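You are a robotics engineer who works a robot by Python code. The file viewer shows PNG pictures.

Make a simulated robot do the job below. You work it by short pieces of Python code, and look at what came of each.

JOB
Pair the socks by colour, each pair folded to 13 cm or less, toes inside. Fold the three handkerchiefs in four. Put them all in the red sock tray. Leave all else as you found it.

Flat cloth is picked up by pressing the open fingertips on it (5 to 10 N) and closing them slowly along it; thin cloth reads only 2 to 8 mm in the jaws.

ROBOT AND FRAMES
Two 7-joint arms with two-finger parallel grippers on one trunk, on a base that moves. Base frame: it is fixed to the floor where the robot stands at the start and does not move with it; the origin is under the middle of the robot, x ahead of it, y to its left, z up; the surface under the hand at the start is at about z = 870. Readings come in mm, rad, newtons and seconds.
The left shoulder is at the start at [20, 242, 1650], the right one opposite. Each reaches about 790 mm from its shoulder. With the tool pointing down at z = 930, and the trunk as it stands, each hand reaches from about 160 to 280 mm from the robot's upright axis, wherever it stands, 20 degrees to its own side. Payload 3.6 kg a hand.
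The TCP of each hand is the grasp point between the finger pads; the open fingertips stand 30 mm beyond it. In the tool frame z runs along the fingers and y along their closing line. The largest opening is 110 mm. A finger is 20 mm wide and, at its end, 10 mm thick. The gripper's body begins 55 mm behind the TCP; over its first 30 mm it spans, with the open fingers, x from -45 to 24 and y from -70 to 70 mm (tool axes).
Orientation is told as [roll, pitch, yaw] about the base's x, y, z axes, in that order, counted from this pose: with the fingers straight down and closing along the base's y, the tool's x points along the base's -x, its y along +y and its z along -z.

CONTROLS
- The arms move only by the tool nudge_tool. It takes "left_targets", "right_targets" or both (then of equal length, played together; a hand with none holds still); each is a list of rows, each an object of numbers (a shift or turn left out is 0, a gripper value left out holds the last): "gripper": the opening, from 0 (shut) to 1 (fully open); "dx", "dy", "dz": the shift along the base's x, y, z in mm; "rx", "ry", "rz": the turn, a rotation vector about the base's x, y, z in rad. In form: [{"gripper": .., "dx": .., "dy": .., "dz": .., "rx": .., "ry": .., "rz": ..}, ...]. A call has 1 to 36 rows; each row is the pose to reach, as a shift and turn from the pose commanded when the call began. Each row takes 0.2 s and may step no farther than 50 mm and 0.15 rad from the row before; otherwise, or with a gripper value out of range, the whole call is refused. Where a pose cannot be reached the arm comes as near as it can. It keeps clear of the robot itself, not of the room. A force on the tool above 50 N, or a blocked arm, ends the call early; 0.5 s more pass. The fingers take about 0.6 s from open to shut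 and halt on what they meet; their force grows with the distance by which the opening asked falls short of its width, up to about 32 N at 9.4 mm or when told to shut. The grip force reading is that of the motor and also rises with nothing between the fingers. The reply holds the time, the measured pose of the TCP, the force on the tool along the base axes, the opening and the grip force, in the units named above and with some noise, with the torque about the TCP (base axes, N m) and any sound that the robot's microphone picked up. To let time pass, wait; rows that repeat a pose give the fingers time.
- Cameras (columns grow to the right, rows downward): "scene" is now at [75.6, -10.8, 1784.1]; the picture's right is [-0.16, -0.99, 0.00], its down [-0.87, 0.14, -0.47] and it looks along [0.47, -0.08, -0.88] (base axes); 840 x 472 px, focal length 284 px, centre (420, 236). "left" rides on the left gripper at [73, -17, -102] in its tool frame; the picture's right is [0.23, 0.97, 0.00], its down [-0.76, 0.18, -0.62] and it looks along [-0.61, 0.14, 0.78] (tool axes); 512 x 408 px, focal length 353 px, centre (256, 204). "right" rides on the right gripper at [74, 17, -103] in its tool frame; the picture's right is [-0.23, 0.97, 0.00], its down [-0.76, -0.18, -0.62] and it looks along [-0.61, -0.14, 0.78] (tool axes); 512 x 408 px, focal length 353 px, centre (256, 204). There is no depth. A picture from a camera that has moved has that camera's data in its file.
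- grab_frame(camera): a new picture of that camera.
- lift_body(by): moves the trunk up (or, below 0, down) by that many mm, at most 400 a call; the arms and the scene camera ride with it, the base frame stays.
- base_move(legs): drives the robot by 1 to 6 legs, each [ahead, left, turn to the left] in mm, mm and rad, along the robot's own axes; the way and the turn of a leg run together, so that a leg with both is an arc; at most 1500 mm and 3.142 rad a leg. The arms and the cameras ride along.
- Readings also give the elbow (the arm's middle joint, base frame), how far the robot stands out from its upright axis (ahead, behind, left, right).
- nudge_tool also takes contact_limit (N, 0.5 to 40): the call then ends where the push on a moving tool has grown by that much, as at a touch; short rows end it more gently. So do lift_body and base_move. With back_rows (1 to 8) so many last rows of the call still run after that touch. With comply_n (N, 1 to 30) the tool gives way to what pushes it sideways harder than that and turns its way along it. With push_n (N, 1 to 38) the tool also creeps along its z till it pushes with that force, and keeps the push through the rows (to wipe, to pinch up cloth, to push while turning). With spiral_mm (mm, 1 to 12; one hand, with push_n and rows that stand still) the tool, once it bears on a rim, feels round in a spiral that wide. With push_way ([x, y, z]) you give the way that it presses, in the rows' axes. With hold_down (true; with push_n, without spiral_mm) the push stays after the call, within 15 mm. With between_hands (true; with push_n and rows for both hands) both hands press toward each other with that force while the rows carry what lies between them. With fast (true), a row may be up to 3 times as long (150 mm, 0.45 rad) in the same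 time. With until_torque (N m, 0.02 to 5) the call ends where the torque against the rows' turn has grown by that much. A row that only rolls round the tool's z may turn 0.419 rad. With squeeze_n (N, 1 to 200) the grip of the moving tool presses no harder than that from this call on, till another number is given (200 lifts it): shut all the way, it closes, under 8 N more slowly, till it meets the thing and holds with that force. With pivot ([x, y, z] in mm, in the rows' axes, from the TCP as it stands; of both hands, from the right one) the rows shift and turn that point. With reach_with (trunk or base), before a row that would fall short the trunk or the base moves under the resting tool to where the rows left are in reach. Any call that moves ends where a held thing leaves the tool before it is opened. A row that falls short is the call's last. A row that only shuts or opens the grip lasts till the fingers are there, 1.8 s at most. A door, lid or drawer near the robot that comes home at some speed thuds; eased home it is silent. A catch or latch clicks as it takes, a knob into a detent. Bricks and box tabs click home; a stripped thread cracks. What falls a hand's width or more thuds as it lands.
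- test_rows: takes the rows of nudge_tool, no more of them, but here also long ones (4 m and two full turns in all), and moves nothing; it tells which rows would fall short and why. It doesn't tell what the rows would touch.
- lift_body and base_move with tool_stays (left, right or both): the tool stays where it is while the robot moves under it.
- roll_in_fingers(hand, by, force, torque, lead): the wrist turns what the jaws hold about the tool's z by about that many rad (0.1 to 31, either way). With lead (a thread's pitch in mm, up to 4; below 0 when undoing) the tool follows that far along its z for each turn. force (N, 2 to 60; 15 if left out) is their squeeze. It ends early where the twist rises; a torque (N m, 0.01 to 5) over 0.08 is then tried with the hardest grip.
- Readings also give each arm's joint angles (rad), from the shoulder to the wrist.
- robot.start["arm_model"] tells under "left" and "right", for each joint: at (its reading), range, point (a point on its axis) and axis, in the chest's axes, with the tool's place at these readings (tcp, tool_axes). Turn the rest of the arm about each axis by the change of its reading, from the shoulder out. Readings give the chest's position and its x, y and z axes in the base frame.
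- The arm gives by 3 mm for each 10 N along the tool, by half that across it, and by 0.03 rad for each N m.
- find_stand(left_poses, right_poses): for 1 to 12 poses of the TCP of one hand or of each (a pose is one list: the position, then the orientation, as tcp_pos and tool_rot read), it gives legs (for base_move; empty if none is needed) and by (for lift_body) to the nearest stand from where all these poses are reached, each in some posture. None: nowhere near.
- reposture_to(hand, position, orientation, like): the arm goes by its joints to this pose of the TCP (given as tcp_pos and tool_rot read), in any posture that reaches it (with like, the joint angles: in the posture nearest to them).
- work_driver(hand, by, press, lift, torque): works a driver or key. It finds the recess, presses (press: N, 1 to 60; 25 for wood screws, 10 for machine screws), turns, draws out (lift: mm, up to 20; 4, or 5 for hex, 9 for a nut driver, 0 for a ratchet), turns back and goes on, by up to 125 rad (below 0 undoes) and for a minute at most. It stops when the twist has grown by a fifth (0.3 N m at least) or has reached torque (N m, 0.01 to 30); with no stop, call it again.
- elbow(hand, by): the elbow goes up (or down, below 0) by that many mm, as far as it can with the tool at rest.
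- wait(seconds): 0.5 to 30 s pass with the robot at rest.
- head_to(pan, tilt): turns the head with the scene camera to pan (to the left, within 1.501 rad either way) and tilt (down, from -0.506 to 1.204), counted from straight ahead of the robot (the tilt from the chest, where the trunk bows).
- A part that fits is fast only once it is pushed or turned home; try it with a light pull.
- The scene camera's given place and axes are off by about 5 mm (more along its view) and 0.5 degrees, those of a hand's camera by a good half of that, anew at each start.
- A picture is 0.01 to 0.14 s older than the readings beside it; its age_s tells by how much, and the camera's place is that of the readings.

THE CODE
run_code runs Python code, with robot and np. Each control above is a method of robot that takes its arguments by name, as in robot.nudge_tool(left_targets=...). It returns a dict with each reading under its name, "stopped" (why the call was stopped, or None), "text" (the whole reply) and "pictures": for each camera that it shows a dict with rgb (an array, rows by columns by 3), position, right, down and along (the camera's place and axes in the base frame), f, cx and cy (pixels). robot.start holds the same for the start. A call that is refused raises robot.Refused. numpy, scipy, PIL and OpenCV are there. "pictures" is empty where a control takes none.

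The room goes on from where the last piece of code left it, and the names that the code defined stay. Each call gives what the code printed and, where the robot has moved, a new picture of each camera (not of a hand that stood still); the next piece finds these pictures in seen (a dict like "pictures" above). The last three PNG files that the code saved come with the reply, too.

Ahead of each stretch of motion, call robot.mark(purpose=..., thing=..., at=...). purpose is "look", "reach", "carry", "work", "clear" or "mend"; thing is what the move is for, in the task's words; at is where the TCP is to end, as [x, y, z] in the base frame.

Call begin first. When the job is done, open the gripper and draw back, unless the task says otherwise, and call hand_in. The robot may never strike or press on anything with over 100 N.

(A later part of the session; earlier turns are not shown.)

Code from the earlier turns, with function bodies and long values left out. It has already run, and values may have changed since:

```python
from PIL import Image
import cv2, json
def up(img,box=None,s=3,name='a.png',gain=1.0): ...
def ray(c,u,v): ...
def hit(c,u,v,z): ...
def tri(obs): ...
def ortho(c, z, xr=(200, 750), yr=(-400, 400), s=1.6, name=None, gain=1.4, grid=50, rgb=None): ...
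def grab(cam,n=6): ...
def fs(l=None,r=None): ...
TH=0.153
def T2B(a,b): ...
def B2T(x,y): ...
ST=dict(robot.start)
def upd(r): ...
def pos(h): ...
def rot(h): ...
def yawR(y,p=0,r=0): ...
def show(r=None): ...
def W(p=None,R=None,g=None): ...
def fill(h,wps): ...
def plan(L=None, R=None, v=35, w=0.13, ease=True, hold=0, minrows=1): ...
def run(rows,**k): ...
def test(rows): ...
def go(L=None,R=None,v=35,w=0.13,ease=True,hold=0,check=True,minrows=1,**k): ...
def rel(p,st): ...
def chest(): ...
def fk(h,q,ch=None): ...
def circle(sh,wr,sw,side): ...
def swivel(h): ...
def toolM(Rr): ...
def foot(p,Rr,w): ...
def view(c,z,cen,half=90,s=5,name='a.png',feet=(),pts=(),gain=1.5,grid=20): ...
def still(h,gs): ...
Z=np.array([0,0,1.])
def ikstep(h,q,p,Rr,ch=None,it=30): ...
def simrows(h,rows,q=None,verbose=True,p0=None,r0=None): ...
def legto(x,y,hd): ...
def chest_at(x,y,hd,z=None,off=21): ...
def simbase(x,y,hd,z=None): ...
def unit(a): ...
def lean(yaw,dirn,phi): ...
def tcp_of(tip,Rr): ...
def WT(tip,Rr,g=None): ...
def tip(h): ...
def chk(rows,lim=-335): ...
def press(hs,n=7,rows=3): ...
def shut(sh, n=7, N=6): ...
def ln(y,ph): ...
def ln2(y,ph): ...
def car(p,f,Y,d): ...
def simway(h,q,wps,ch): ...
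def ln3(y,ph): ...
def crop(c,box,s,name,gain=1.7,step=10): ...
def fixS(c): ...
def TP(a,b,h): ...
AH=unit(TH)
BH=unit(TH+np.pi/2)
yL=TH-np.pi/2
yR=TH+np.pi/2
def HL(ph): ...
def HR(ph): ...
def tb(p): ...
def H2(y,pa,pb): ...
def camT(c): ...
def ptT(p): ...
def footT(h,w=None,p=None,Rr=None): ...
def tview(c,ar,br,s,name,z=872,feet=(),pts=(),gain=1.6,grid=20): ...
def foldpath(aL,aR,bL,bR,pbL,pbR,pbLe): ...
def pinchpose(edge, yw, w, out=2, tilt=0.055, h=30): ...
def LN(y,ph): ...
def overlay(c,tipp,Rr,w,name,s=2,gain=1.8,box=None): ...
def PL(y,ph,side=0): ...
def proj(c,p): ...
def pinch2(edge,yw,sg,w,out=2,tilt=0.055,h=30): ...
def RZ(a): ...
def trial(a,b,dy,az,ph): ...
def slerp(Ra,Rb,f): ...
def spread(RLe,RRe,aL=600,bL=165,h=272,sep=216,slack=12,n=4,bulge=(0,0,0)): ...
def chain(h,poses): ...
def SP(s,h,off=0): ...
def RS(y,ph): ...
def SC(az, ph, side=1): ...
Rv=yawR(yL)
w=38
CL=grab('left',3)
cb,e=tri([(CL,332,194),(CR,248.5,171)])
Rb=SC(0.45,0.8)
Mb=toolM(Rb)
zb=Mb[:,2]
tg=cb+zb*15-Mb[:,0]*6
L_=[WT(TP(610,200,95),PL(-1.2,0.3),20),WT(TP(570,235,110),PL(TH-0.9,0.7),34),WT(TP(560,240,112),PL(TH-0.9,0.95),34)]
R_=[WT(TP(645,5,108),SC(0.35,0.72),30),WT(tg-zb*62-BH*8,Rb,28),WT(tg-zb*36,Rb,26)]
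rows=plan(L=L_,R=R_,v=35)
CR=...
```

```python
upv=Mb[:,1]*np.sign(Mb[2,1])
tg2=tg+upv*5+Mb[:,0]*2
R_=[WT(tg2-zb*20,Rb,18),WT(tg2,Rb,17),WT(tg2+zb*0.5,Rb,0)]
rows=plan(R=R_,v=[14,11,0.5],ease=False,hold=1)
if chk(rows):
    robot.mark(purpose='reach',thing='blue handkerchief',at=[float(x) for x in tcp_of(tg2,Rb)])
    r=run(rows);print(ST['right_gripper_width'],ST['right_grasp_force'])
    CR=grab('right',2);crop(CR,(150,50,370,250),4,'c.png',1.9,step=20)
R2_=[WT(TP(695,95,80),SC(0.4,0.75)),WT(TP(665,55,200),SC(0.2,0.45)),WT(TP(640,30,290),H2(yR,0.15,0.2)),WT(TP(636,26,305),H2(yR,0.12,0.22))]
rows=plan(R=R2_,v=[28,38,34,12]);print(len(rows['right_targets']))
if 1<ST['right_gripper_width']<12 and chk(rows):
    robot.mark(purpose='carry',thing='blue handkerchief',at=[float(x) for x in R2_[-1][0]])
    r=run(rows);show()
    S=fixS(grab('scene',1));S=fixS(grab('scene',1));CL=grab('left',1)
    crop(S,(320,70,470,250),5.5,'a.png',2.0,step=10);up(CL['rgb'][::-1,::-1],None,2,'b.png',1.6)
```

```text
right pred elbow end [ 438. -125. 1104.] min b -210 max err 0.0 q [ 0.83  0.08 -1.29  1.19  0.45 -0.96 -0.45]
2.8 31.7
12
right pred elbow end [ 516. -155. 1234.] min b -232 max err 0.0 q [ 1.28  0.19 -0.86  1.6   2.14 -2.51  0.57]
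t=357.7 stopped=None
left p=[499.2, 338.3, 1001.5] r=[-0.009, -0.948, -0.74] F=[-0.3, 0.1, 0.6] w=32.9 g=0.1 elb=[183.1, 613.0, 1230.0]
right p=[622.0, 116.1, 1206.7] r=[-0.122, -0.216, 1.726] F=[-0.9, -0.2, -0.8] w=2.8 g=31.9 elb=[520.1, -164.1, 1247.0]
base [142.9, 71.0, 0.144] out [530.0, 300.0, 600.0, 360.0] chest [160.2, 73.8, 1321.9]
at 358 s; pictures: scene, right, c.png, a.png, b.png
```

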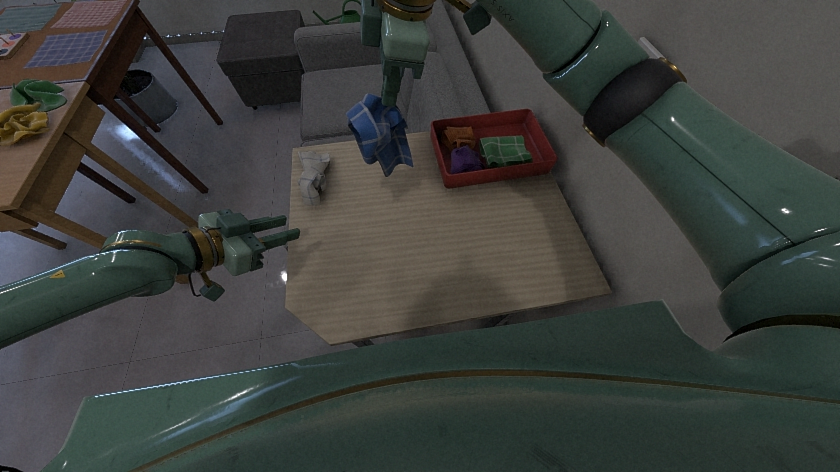

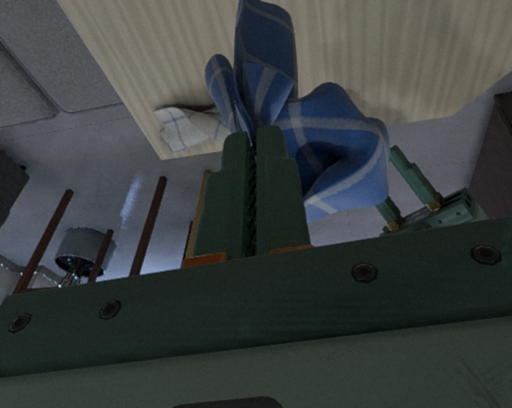

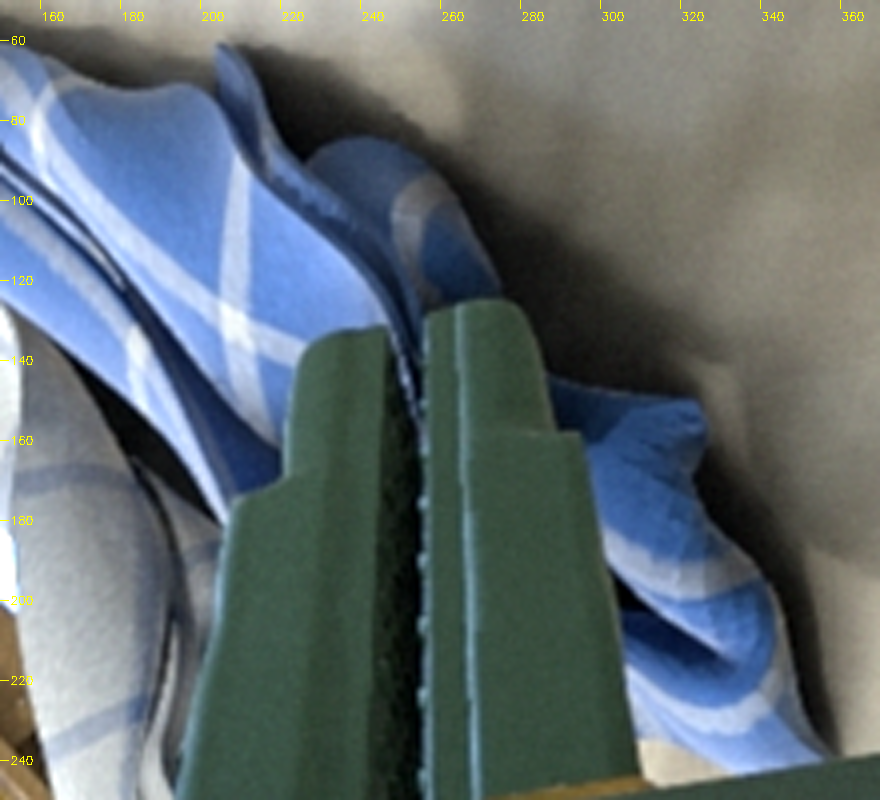

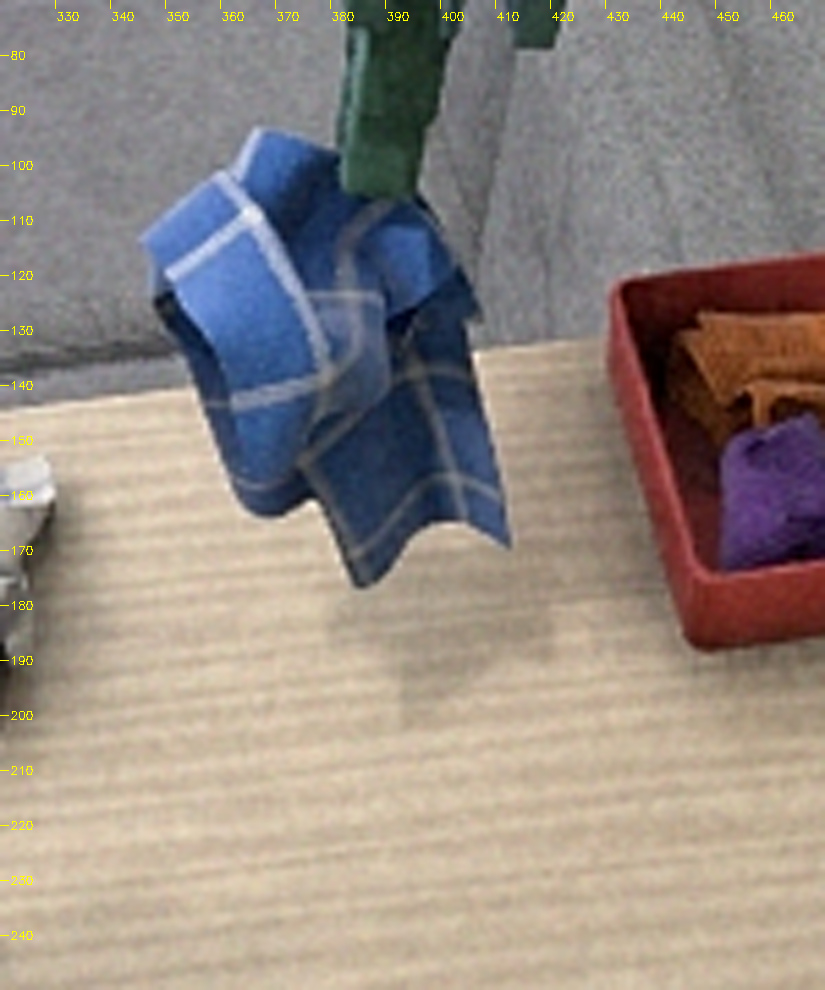

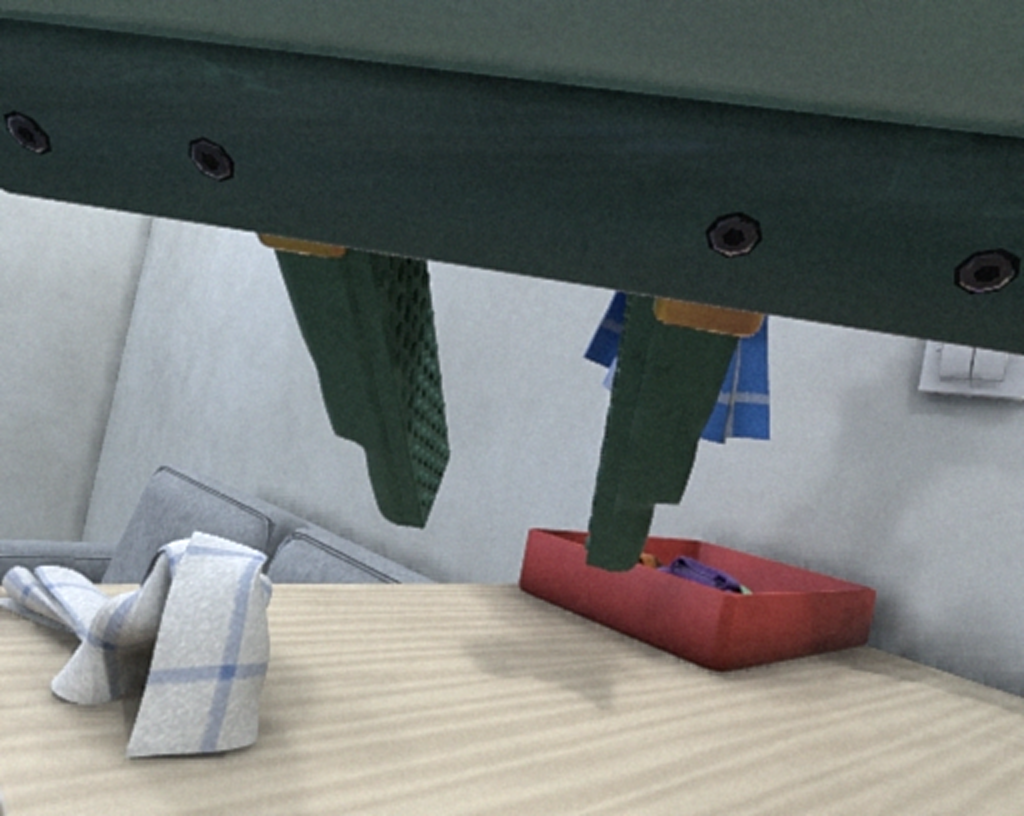

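```python
S=fixS(grab('scene',5));CR=grab('right',4);CL=grab('left',4)
crop(S,(340,85,425,185),10,'a.png',2.3,step=5)
crop(CR,(190,0,400,230),4.5,'b.png',2.2,step=10)
crop(CL,(110,170,240,275),8,'c.png',1.8,step=10)
```

```text
at 360 s; pictures: a.png, b.png, c.png
```

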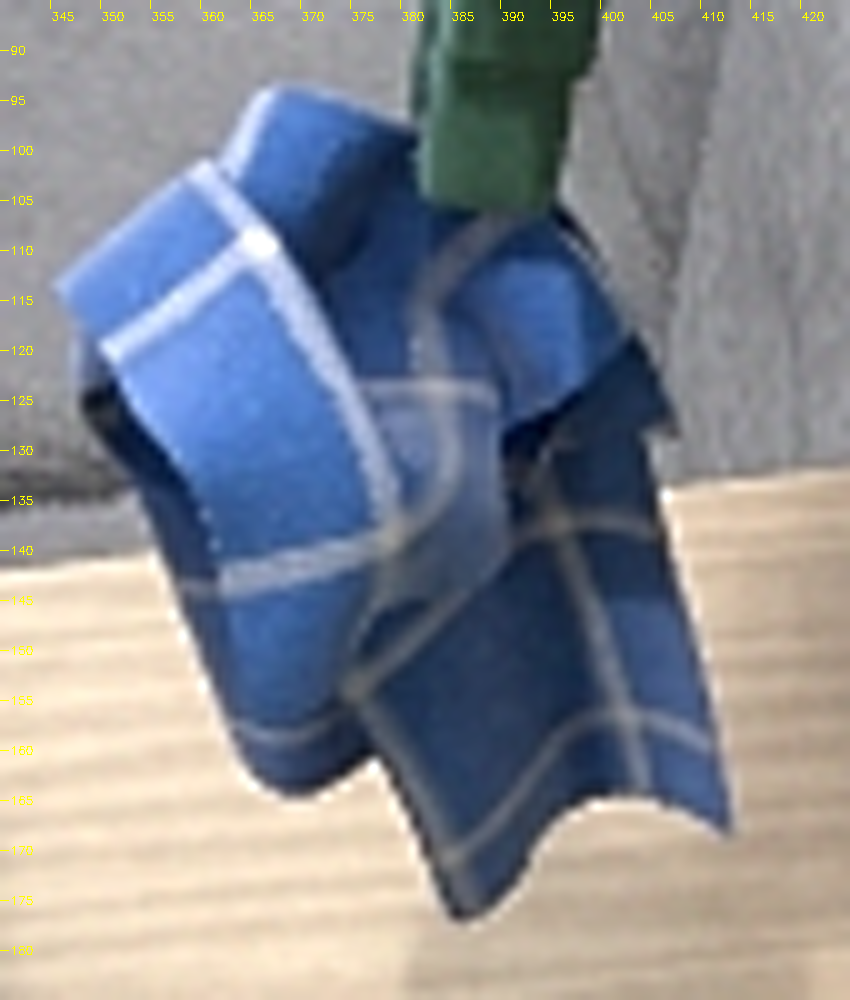

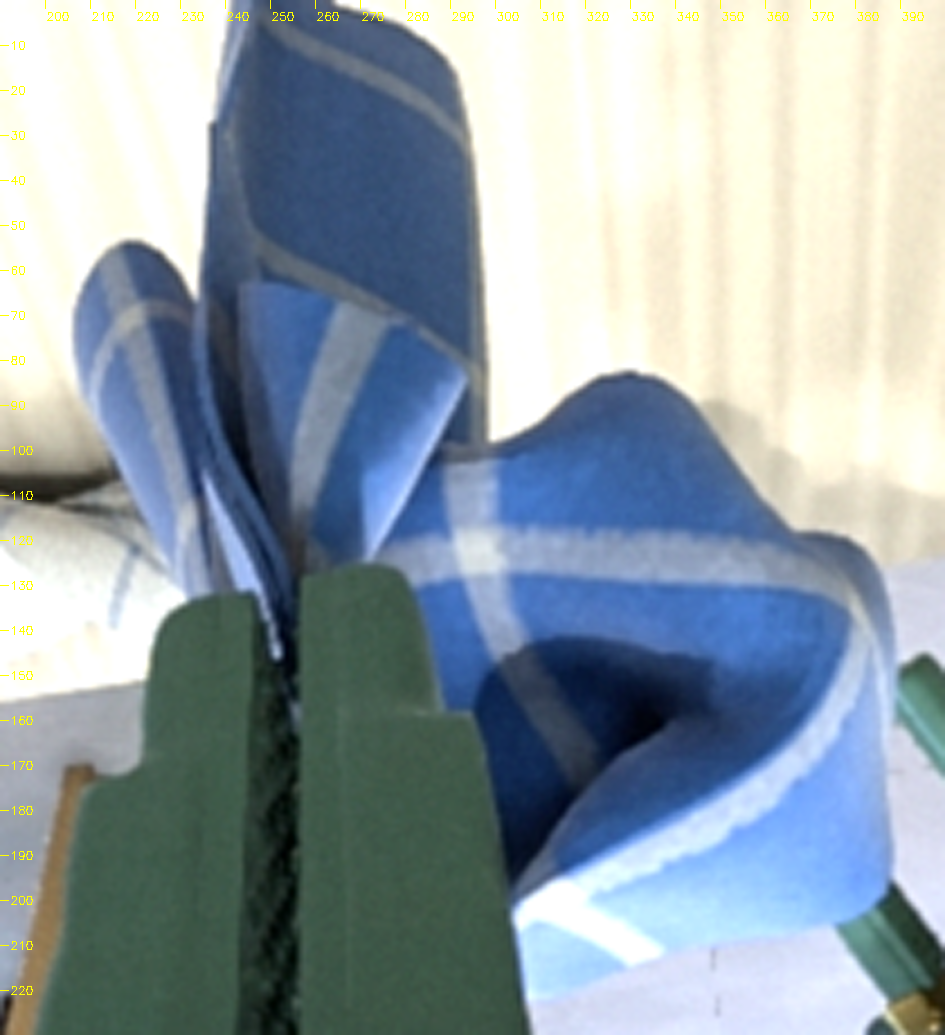

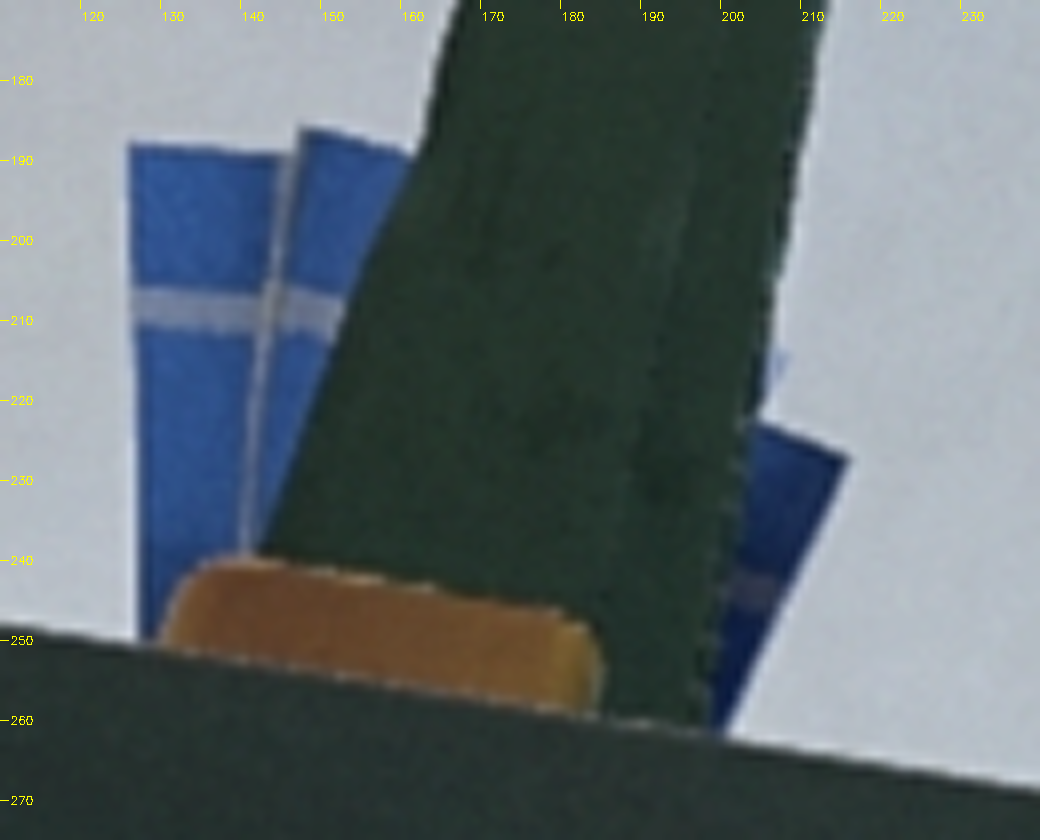

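```python
for a,b in [((413,169),(126,188)),((413,169),(148,186)),((386,177),(126,188)),((404.5,165),(148,186))]:
    p,e=tri([(S,a[0]-.5,a[1]-.5),(CL,b[0]-.5,b[1]-.5)]);print(a,b,tb(p),e)
print(tb(tip('right')))
```

```text
(413, 169) (126, 188) [628.  -9. 152.] [np.float64(0.6), np.float64(0.6)]
(413, 169) (148, 186) [646.  -8. 142.] [np.float64(6.4), np.float64(6.4)]
(386, 177) (126, 188) [608.  43. 152.] [np.float64(7.1), np.float64(7.1)]
(404.5, 165) (148, 186) [646.   5. 146.] [np.float64(1.5), np.float64(1.5)]
[636.  26. 306.]
at 360 s; pictures: none, as the robot has not moved
```

```python
c0=TP(628,-9,152)-tip('right');RRc=rot('right');dy=-1.1
tn=TP(650,80,262);c=tn+RZ(dy).apply(c0);print(tb(c))
Rl=PL(TH-0.44,1.2);z=toolM(Rl)[:,2]
R_=[WT(TP(644,55,282),RZ(dy*.55)*RRc),WT(tn-BH*3+Z*2,RZ(dy*.95)*RRc),WT(tn,RZ(dy)*RRc)]
L_=[WT(TP(535,175,125),PL(TH-0.7,1.08),34),WT(c-z*78+Z*6,Rl,34),WT(c-z*55+Z*6,Rl,34)]
rows=plan(L=L_,R=R_,v=[30,26,16],w=0.11);print(len(rows['right_targets']));simrows('left',rows)
if chk(rows):
    robot.mark(purpose='reach',thing='blue handkerchief',at=[float(x) for x in tcp_of(c+z*20,Rl)])
    r=run(rows);show()
    for i in range(4): S=fixS(grab('scene',1));CL=grab('left',1)
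    crop(S,(320,90,430,230),7,'a.png',2.1,step=10);crop(CL,(130,0,400,260),4,'b.png',1.8,step=20)
```

```text
[615.  71. 108.]
12
left pred elbow end [ 150.  438. 1033.] min b 410 max err 0.0 q [ 0.07  0.46 -0.82  2.21 -0.1  -0.98  0.98]
right pred elbow end [ 519. -102. 1275.] min b -239 max err 0.0 q [ 1.45  0.04 -1.25  1.42  1.89 -2.24  1.6 ]
t=362.8 stopped=None
left p=[521.0, 186.9, 1017.3] r=[0.012, -1.202, -0.298] F=[-0.2, 0.1, 0.5] w=32.9 g=0.0 elb=[152.0, 439.9, 1032.0]
right p=[622.9, 176.8, 1162.6] r=[-0.122, -0.215, 0.627] F=[-1.2, -0.1, -0.5] w=2.5 g=32.3 elb=[519.1, -101.9, 1272.1]
base [142.9, 71.0, 0.144] out [520.0, 300.0, 440.0, 300.0] chest [160.4, 73.4, 1320.5]
at 364 s; pictures: scene, right, left, a.png, b.png
```

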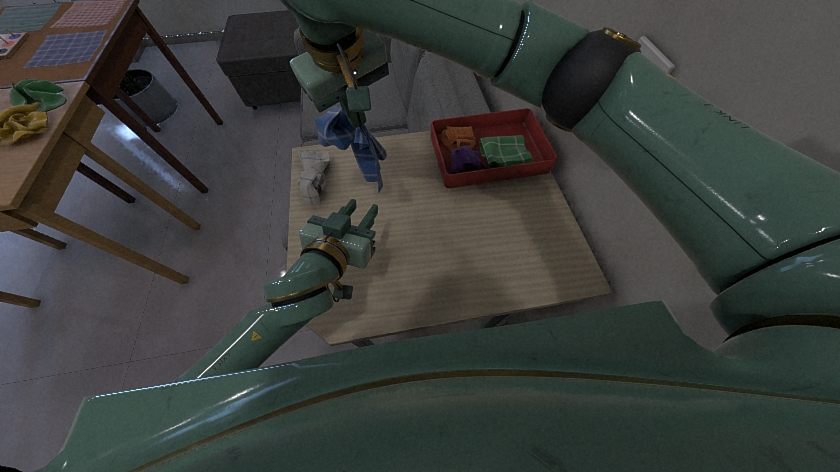

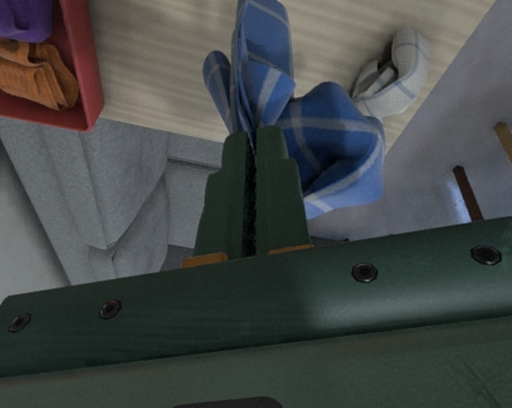

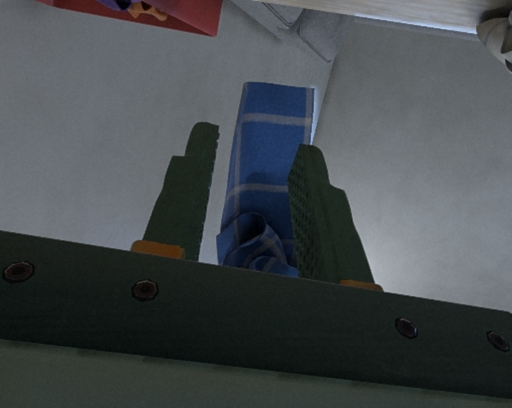

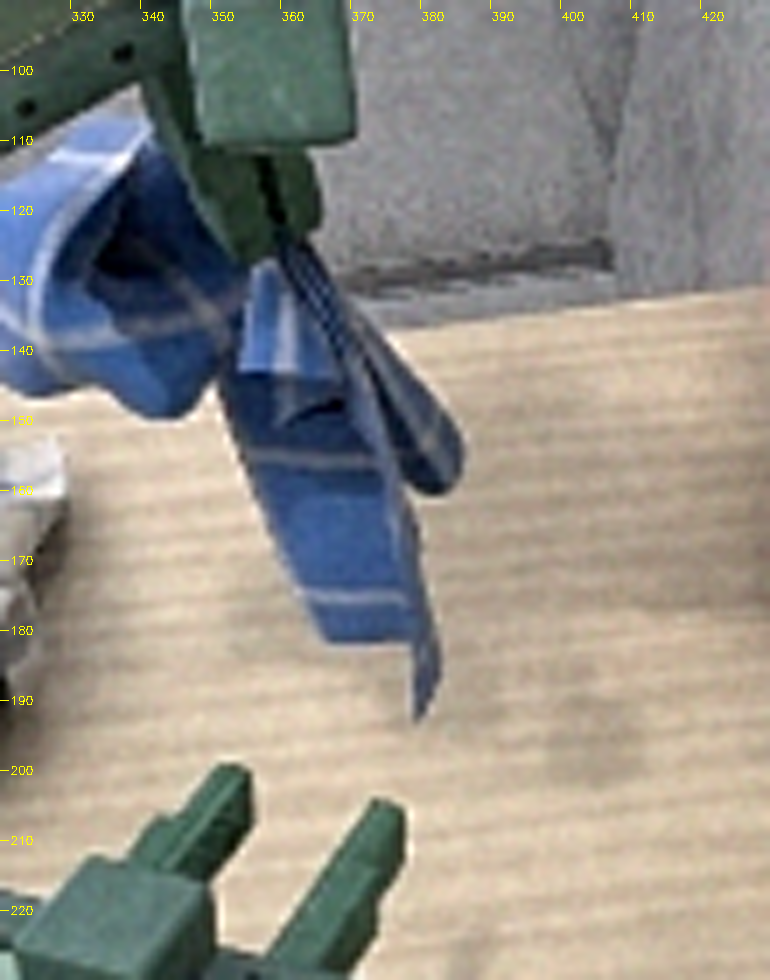

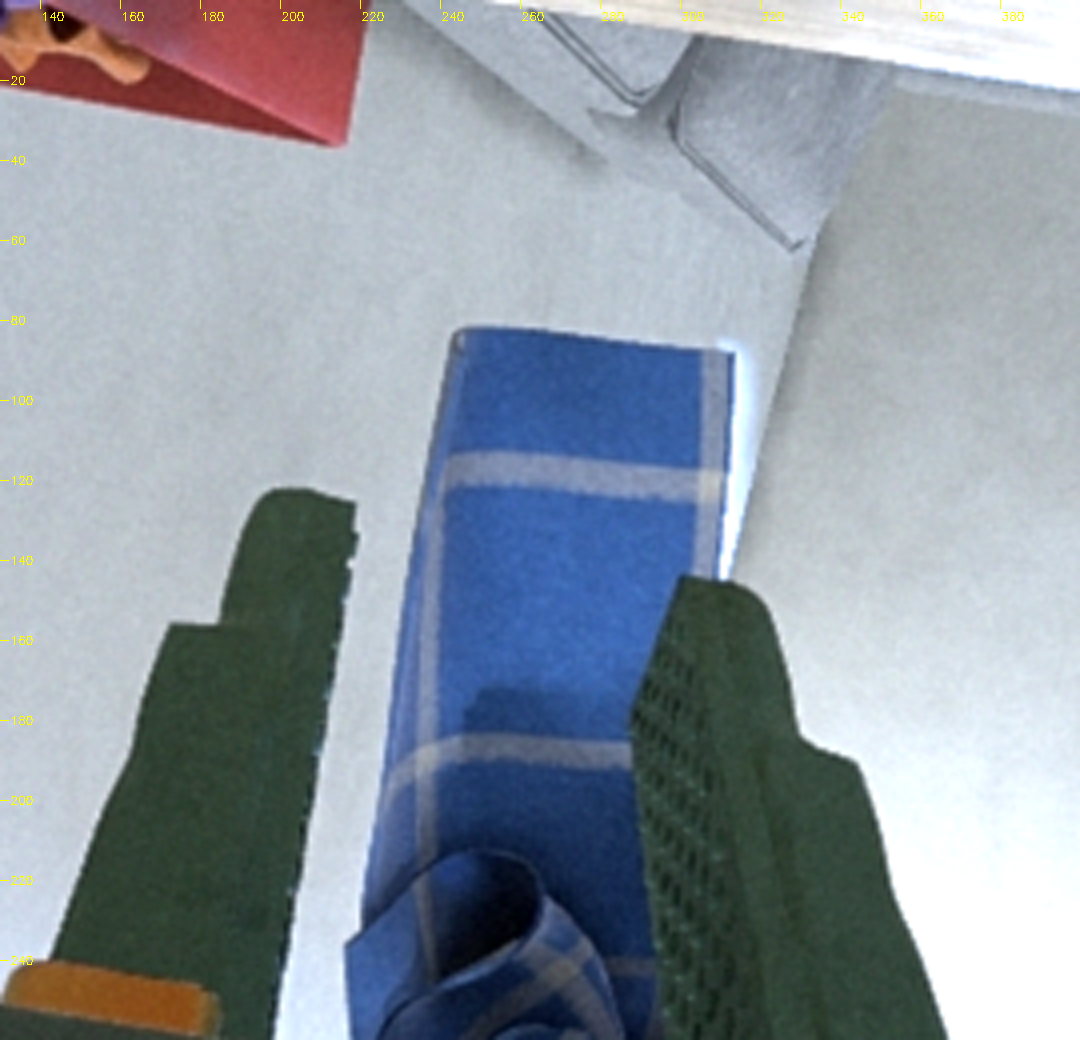

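```python
show()
S=grab('scene');CL=grab('left');CR=grab('right')
Image.fromarray(cv2.resize(S['rgb'][120:300,290:530],None,fx=5,fy=5,interpolation=cv2.INTER_CUBIC)).save('a.png')
Image.fromarray(cv2.resize(CL['rgb'],None,fx=2,fy=2,interpolation=cv2.INTER_CUBIC)).save('b.png')
Image.fromarray(cv2.resize(CR['rgb'],None,fx=2,fy=2,interpolation=cv2.INTER_CUBIC)).save('c.png')
```

```text
(c, tipp, Rr, w, name, s=2, gain=1.8, box=None)
t=362.8 stopped=None
left p=[521.0, 186.9, 1017.3] r=[0.012, -1.202, -0.298] F=[-0.2, 0.1, 0.5] w=32.9 g=0.0 elb=[152.0, 439.9, 1032.0]
right p=[622.9, 176.8, 1162.6] r=[-0.122, -0.215, 0.627] F=[-1.2, -0.1, -0.5] w=2.5 g=32.3 elb=[519.1, -101.9, 1272.1]
base [142.9, 71.0, 0.144] out [520.0, 300.0, 440.0, 300.0] chest [160.4, 73.4, 1320.5]
at 364 s; pictures: a.png, b.png, c.png
```

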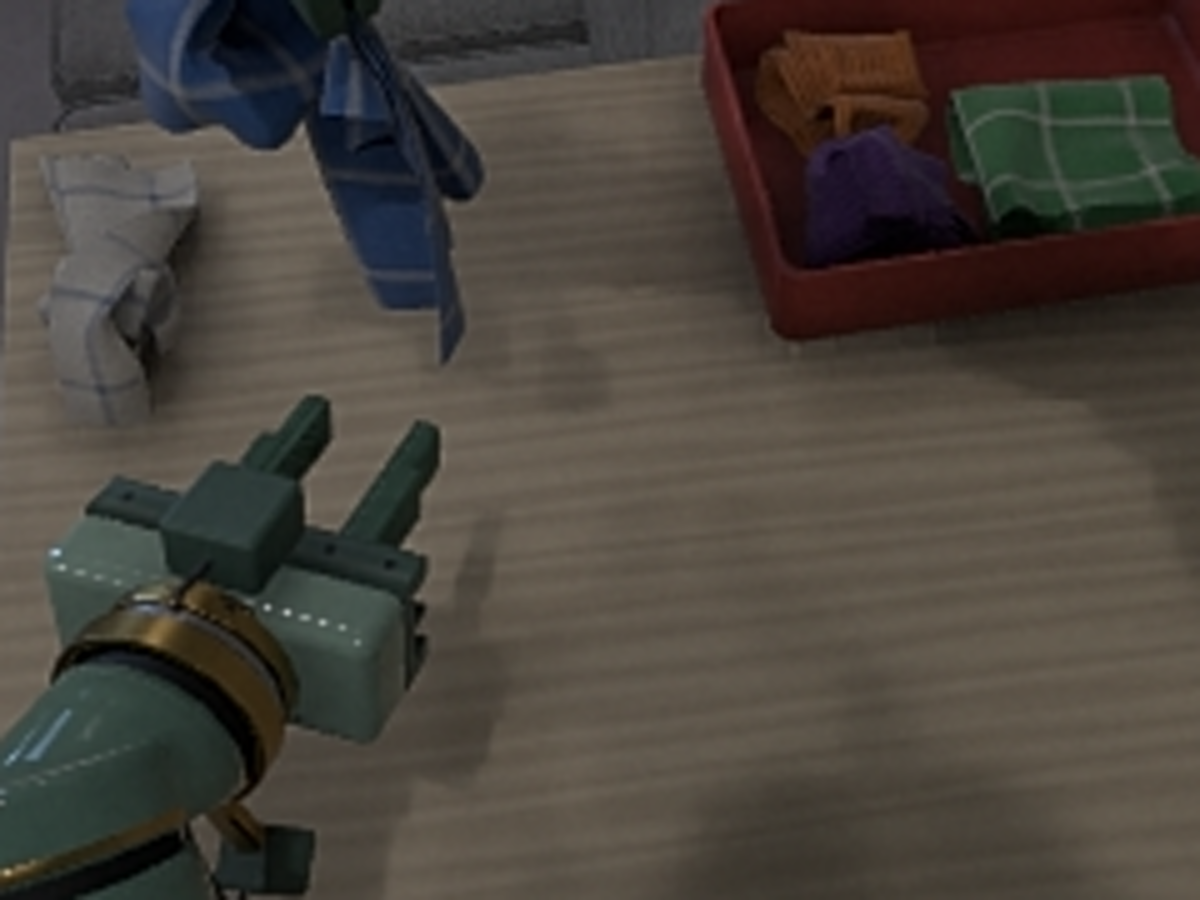

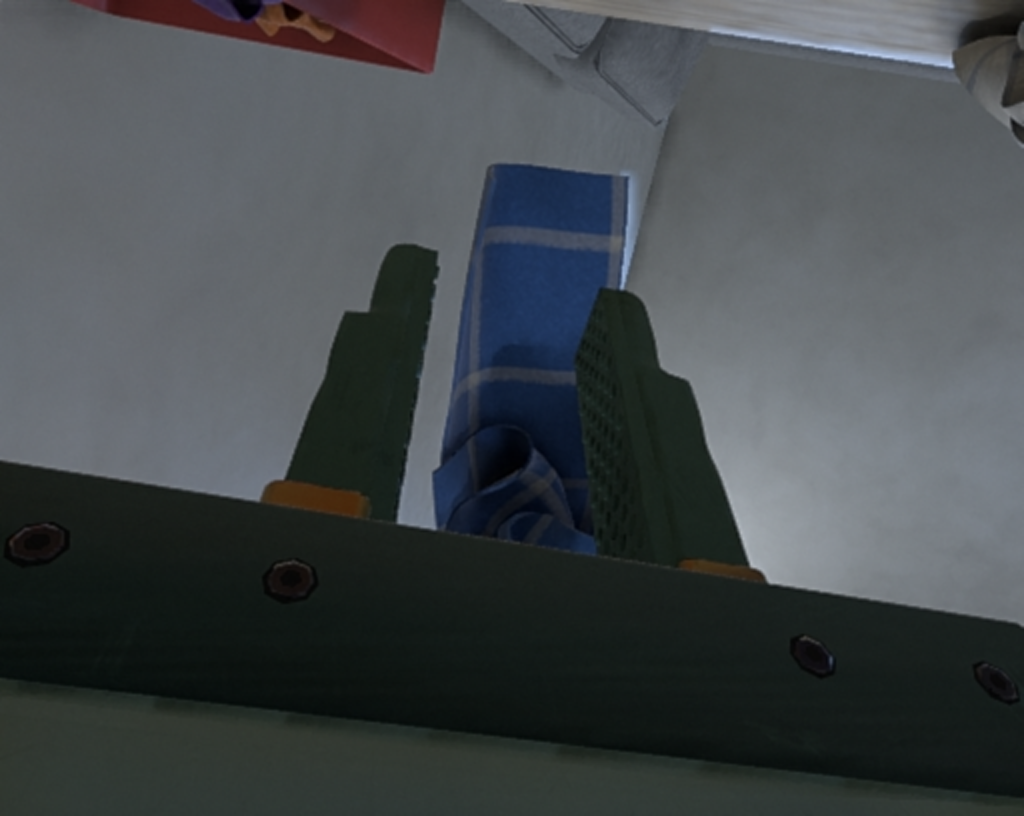

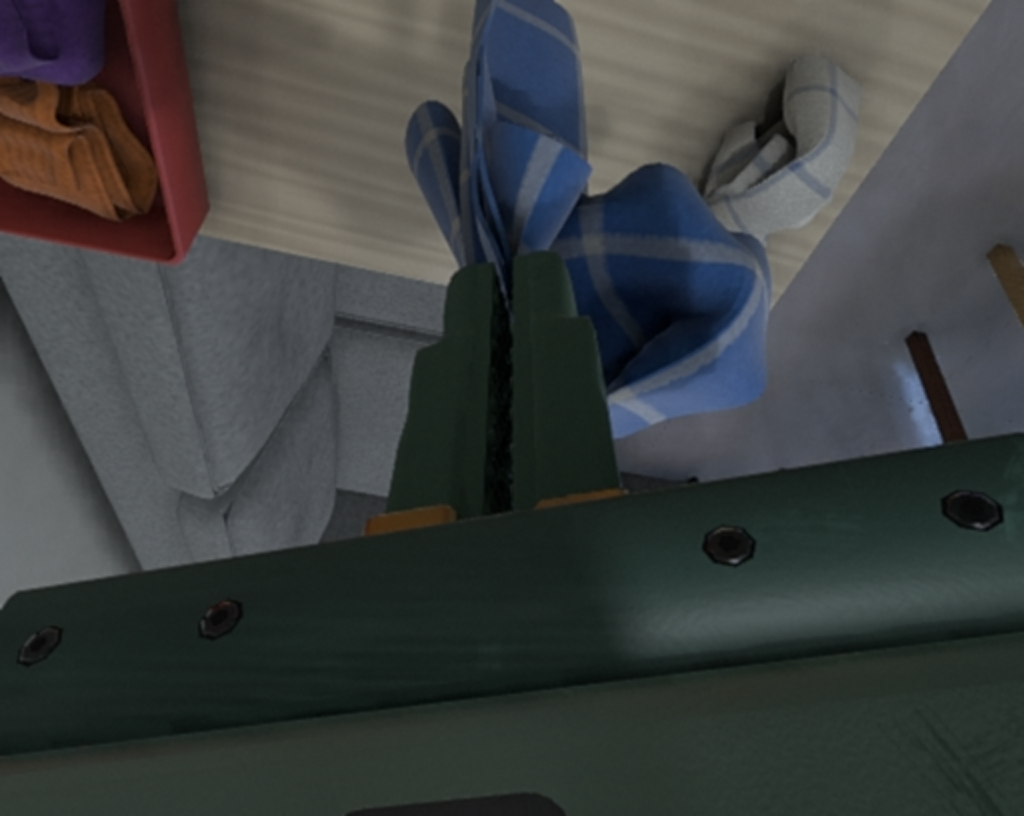

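```python
crop(S,(350,150,400,205),16,'a.png',gain=1.9,step=5)
crop(CL,(210,60,330,230),6,'b.png',gain=1.6)
cc,e=tri([(fixS(S),378.8,192.5),(CL,244.5,82)]);print(cc,tb(cc),e)
M=toolM(rot('left'));z=M[:,2]
print((cc-tip('left'))@M)
c2,e=tri([(fixS(S),382.5,185),(CL,247,82)]);print(c2,tb(c2),e,(c2-tip('left'))@M)
c3,e=tri([(fixS(S),366.5,181.5),(CL,314,88)]);print(c3,tb(c3),e,(c3-tip('left'))@M)
print(M)
```

```text
[597.58732753 157.3531911  979.39415404] [615.  64. 107.] [np.float64(0.5), np.float64(0.5)]
[ 5.83744539 -6.83793708 59.97028765]
[618.90559312 152.23690063 977.94467341] [635.  56. 106.] [np.float64(0.9), np.float64(0.9)] [-0.69843183 -5.72077525 80.91736689]
[633.96478779 189.99645531 972.0678826 ] [656.  91. 100.] [np.float64(2.8), np.float64(2.8)] [ 3.59037008 34.73068918 86.60816538]
[[-0.34460445  0.28288825  0.89511006]
 [ 0.10584396  0.95914312 -0.2623767 ]
 [-0.93276194  0.00432581 -0.360467  ]]
at 364 s; pictures: a.png, b.png
```

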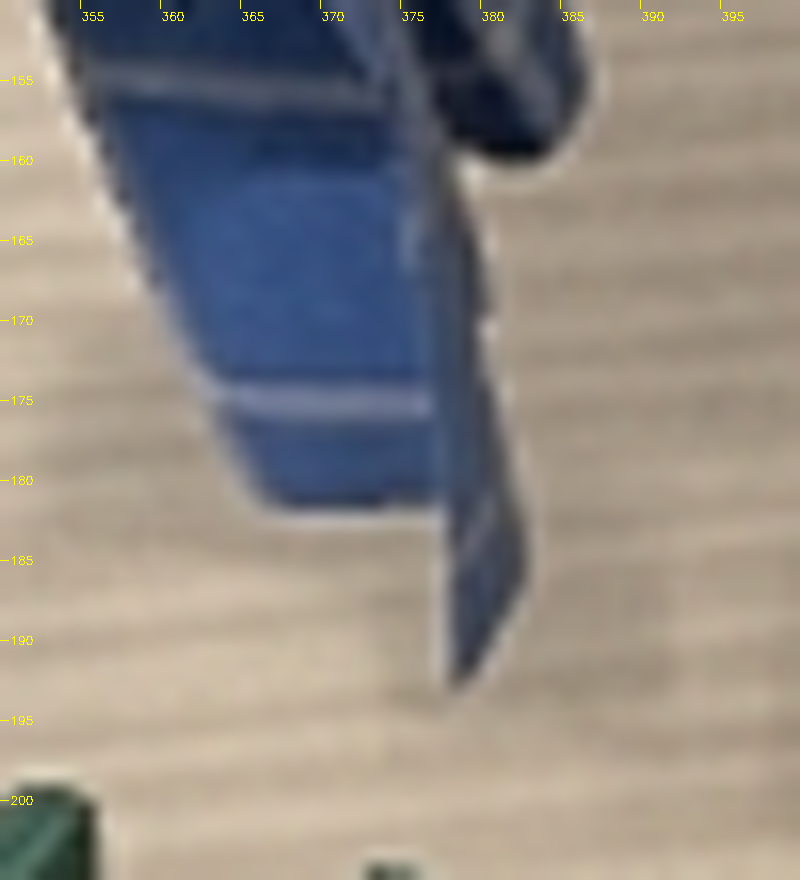

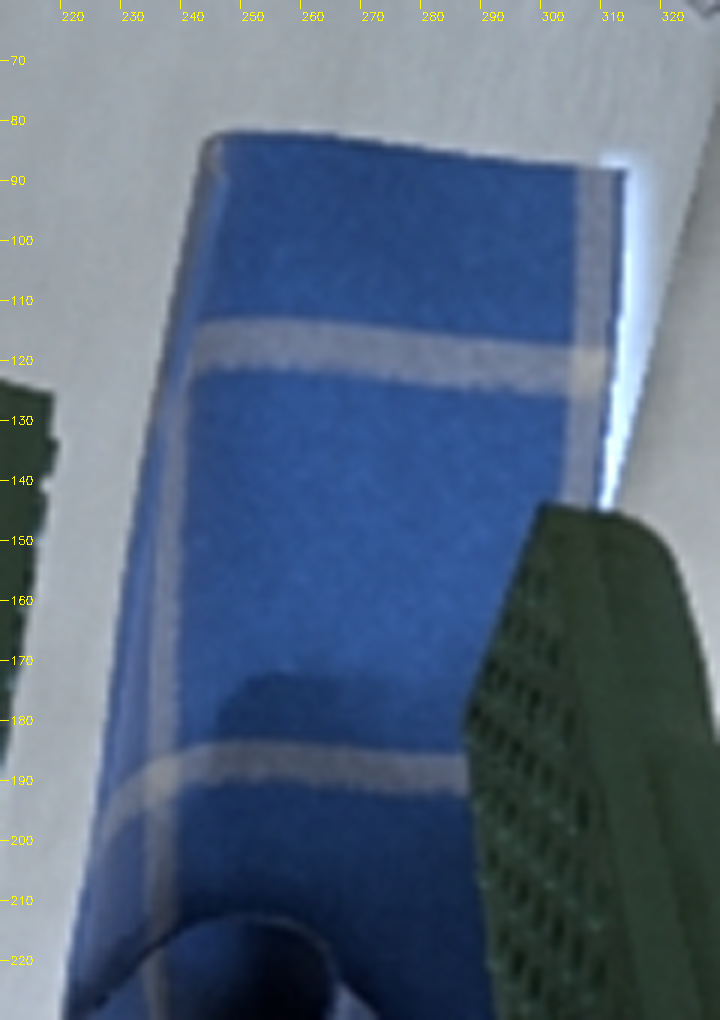

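```python
Rl=rot('left')
tg=cc+z*20-M[:,0]*8+M[:,1]*0.5
robot.mark(purpose='reach',thing='blue handkerchief corner',at=[float(x) for x in tcp_of(tg,Rl)])
r=go(L=[WT(tg-32*z,Rl,32/110),WT(tg-4*z,Rl,26/110),WT(tg,Rl,14/110),WT(tg,Rl,0)],v=[20,14,4,.5],ease=False,hold=1,squeeze_n=200)
show()
S=grab('scene');CL=grab('left')
crop(S,(310,110,430,230),8,'a.png',gain=1.9)
up(CL['rgb'],None,2,'b.png',1.5)
```

```text
t=365.3 stopped=None
left p=[591.5, 159.6, 990.1] r=[0.01, -1.203, -0.297] F=[-0.2, 0.5, 0.5] w=0.0 g=24.2 elb=[207.0, 401.0, 1025.1]
right p=[623.1, 177.0, 1162.6] r=[-0.121, -0.214, 0.628] F=[-0.8, 0.0, -0.6] w=2.5 g=31.9 elb=[519.1, -101.9, 1272.1]
base [142.9, 71.0, 0.144] out [530.0, 300.0, 390.0, 300.0] chest [160.4, 73.7, 1320.5]
at 365 s; pictures: scene, left, a.png, b.png
```

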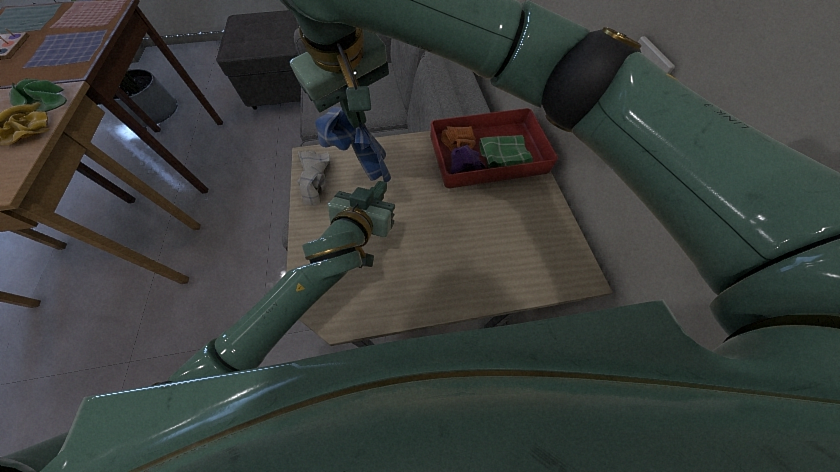

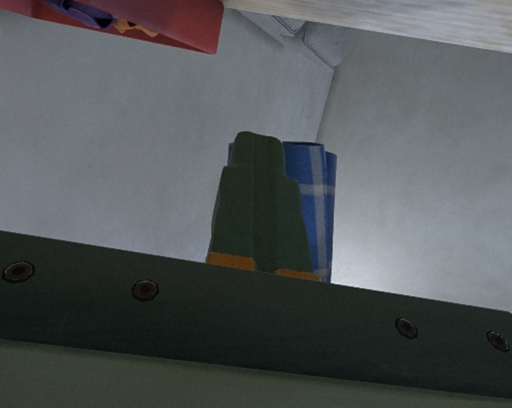

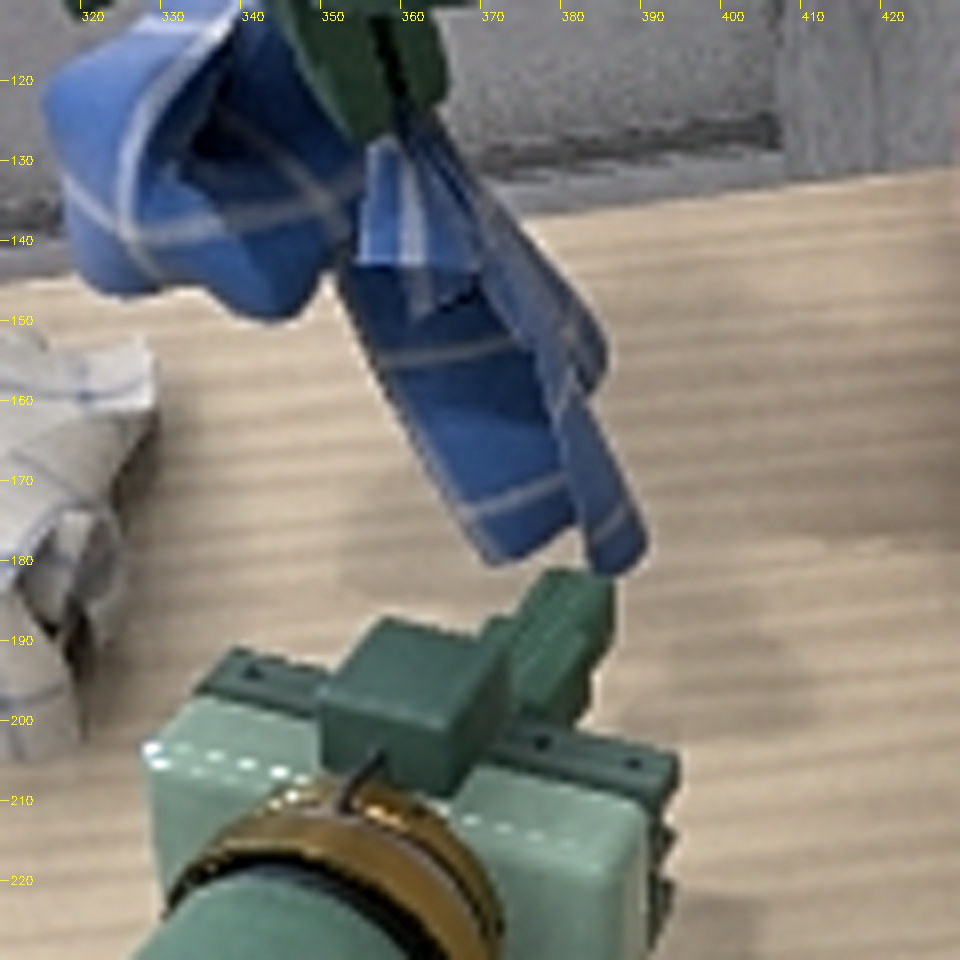

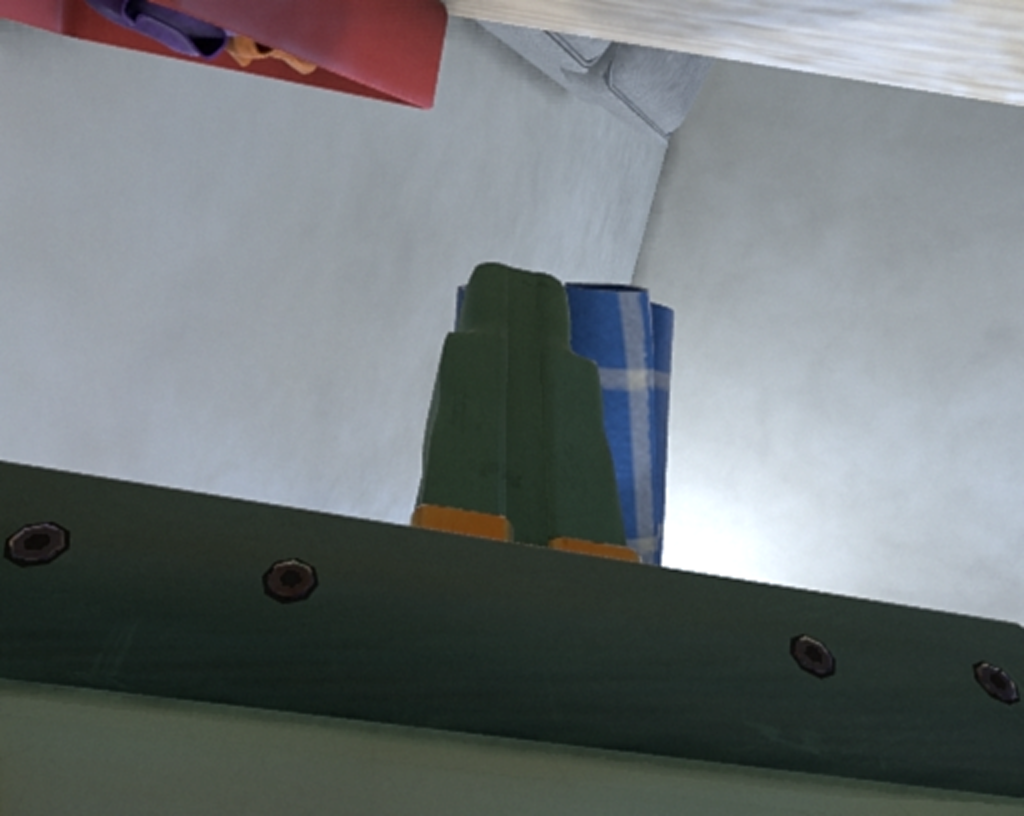

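```python
S=grab('scene');CL=grab('left');CR=grab('right')
crop(S,(340,140,410,215),13,'a.png',gain=1.9,step=5)
crop(CL,(190,100,370,300),5,'b.png',gain=1.6)
up(CR['rgb'],None,2,'c.png',1.5)
print(proj(fixS(S),tip('left')),proj(CL,tip('left')))
```

```text
[382.29094424 184.63357774] [255.42547127 149.19691534]
at 365 s; pictures: a.png, b.png, c.png
```

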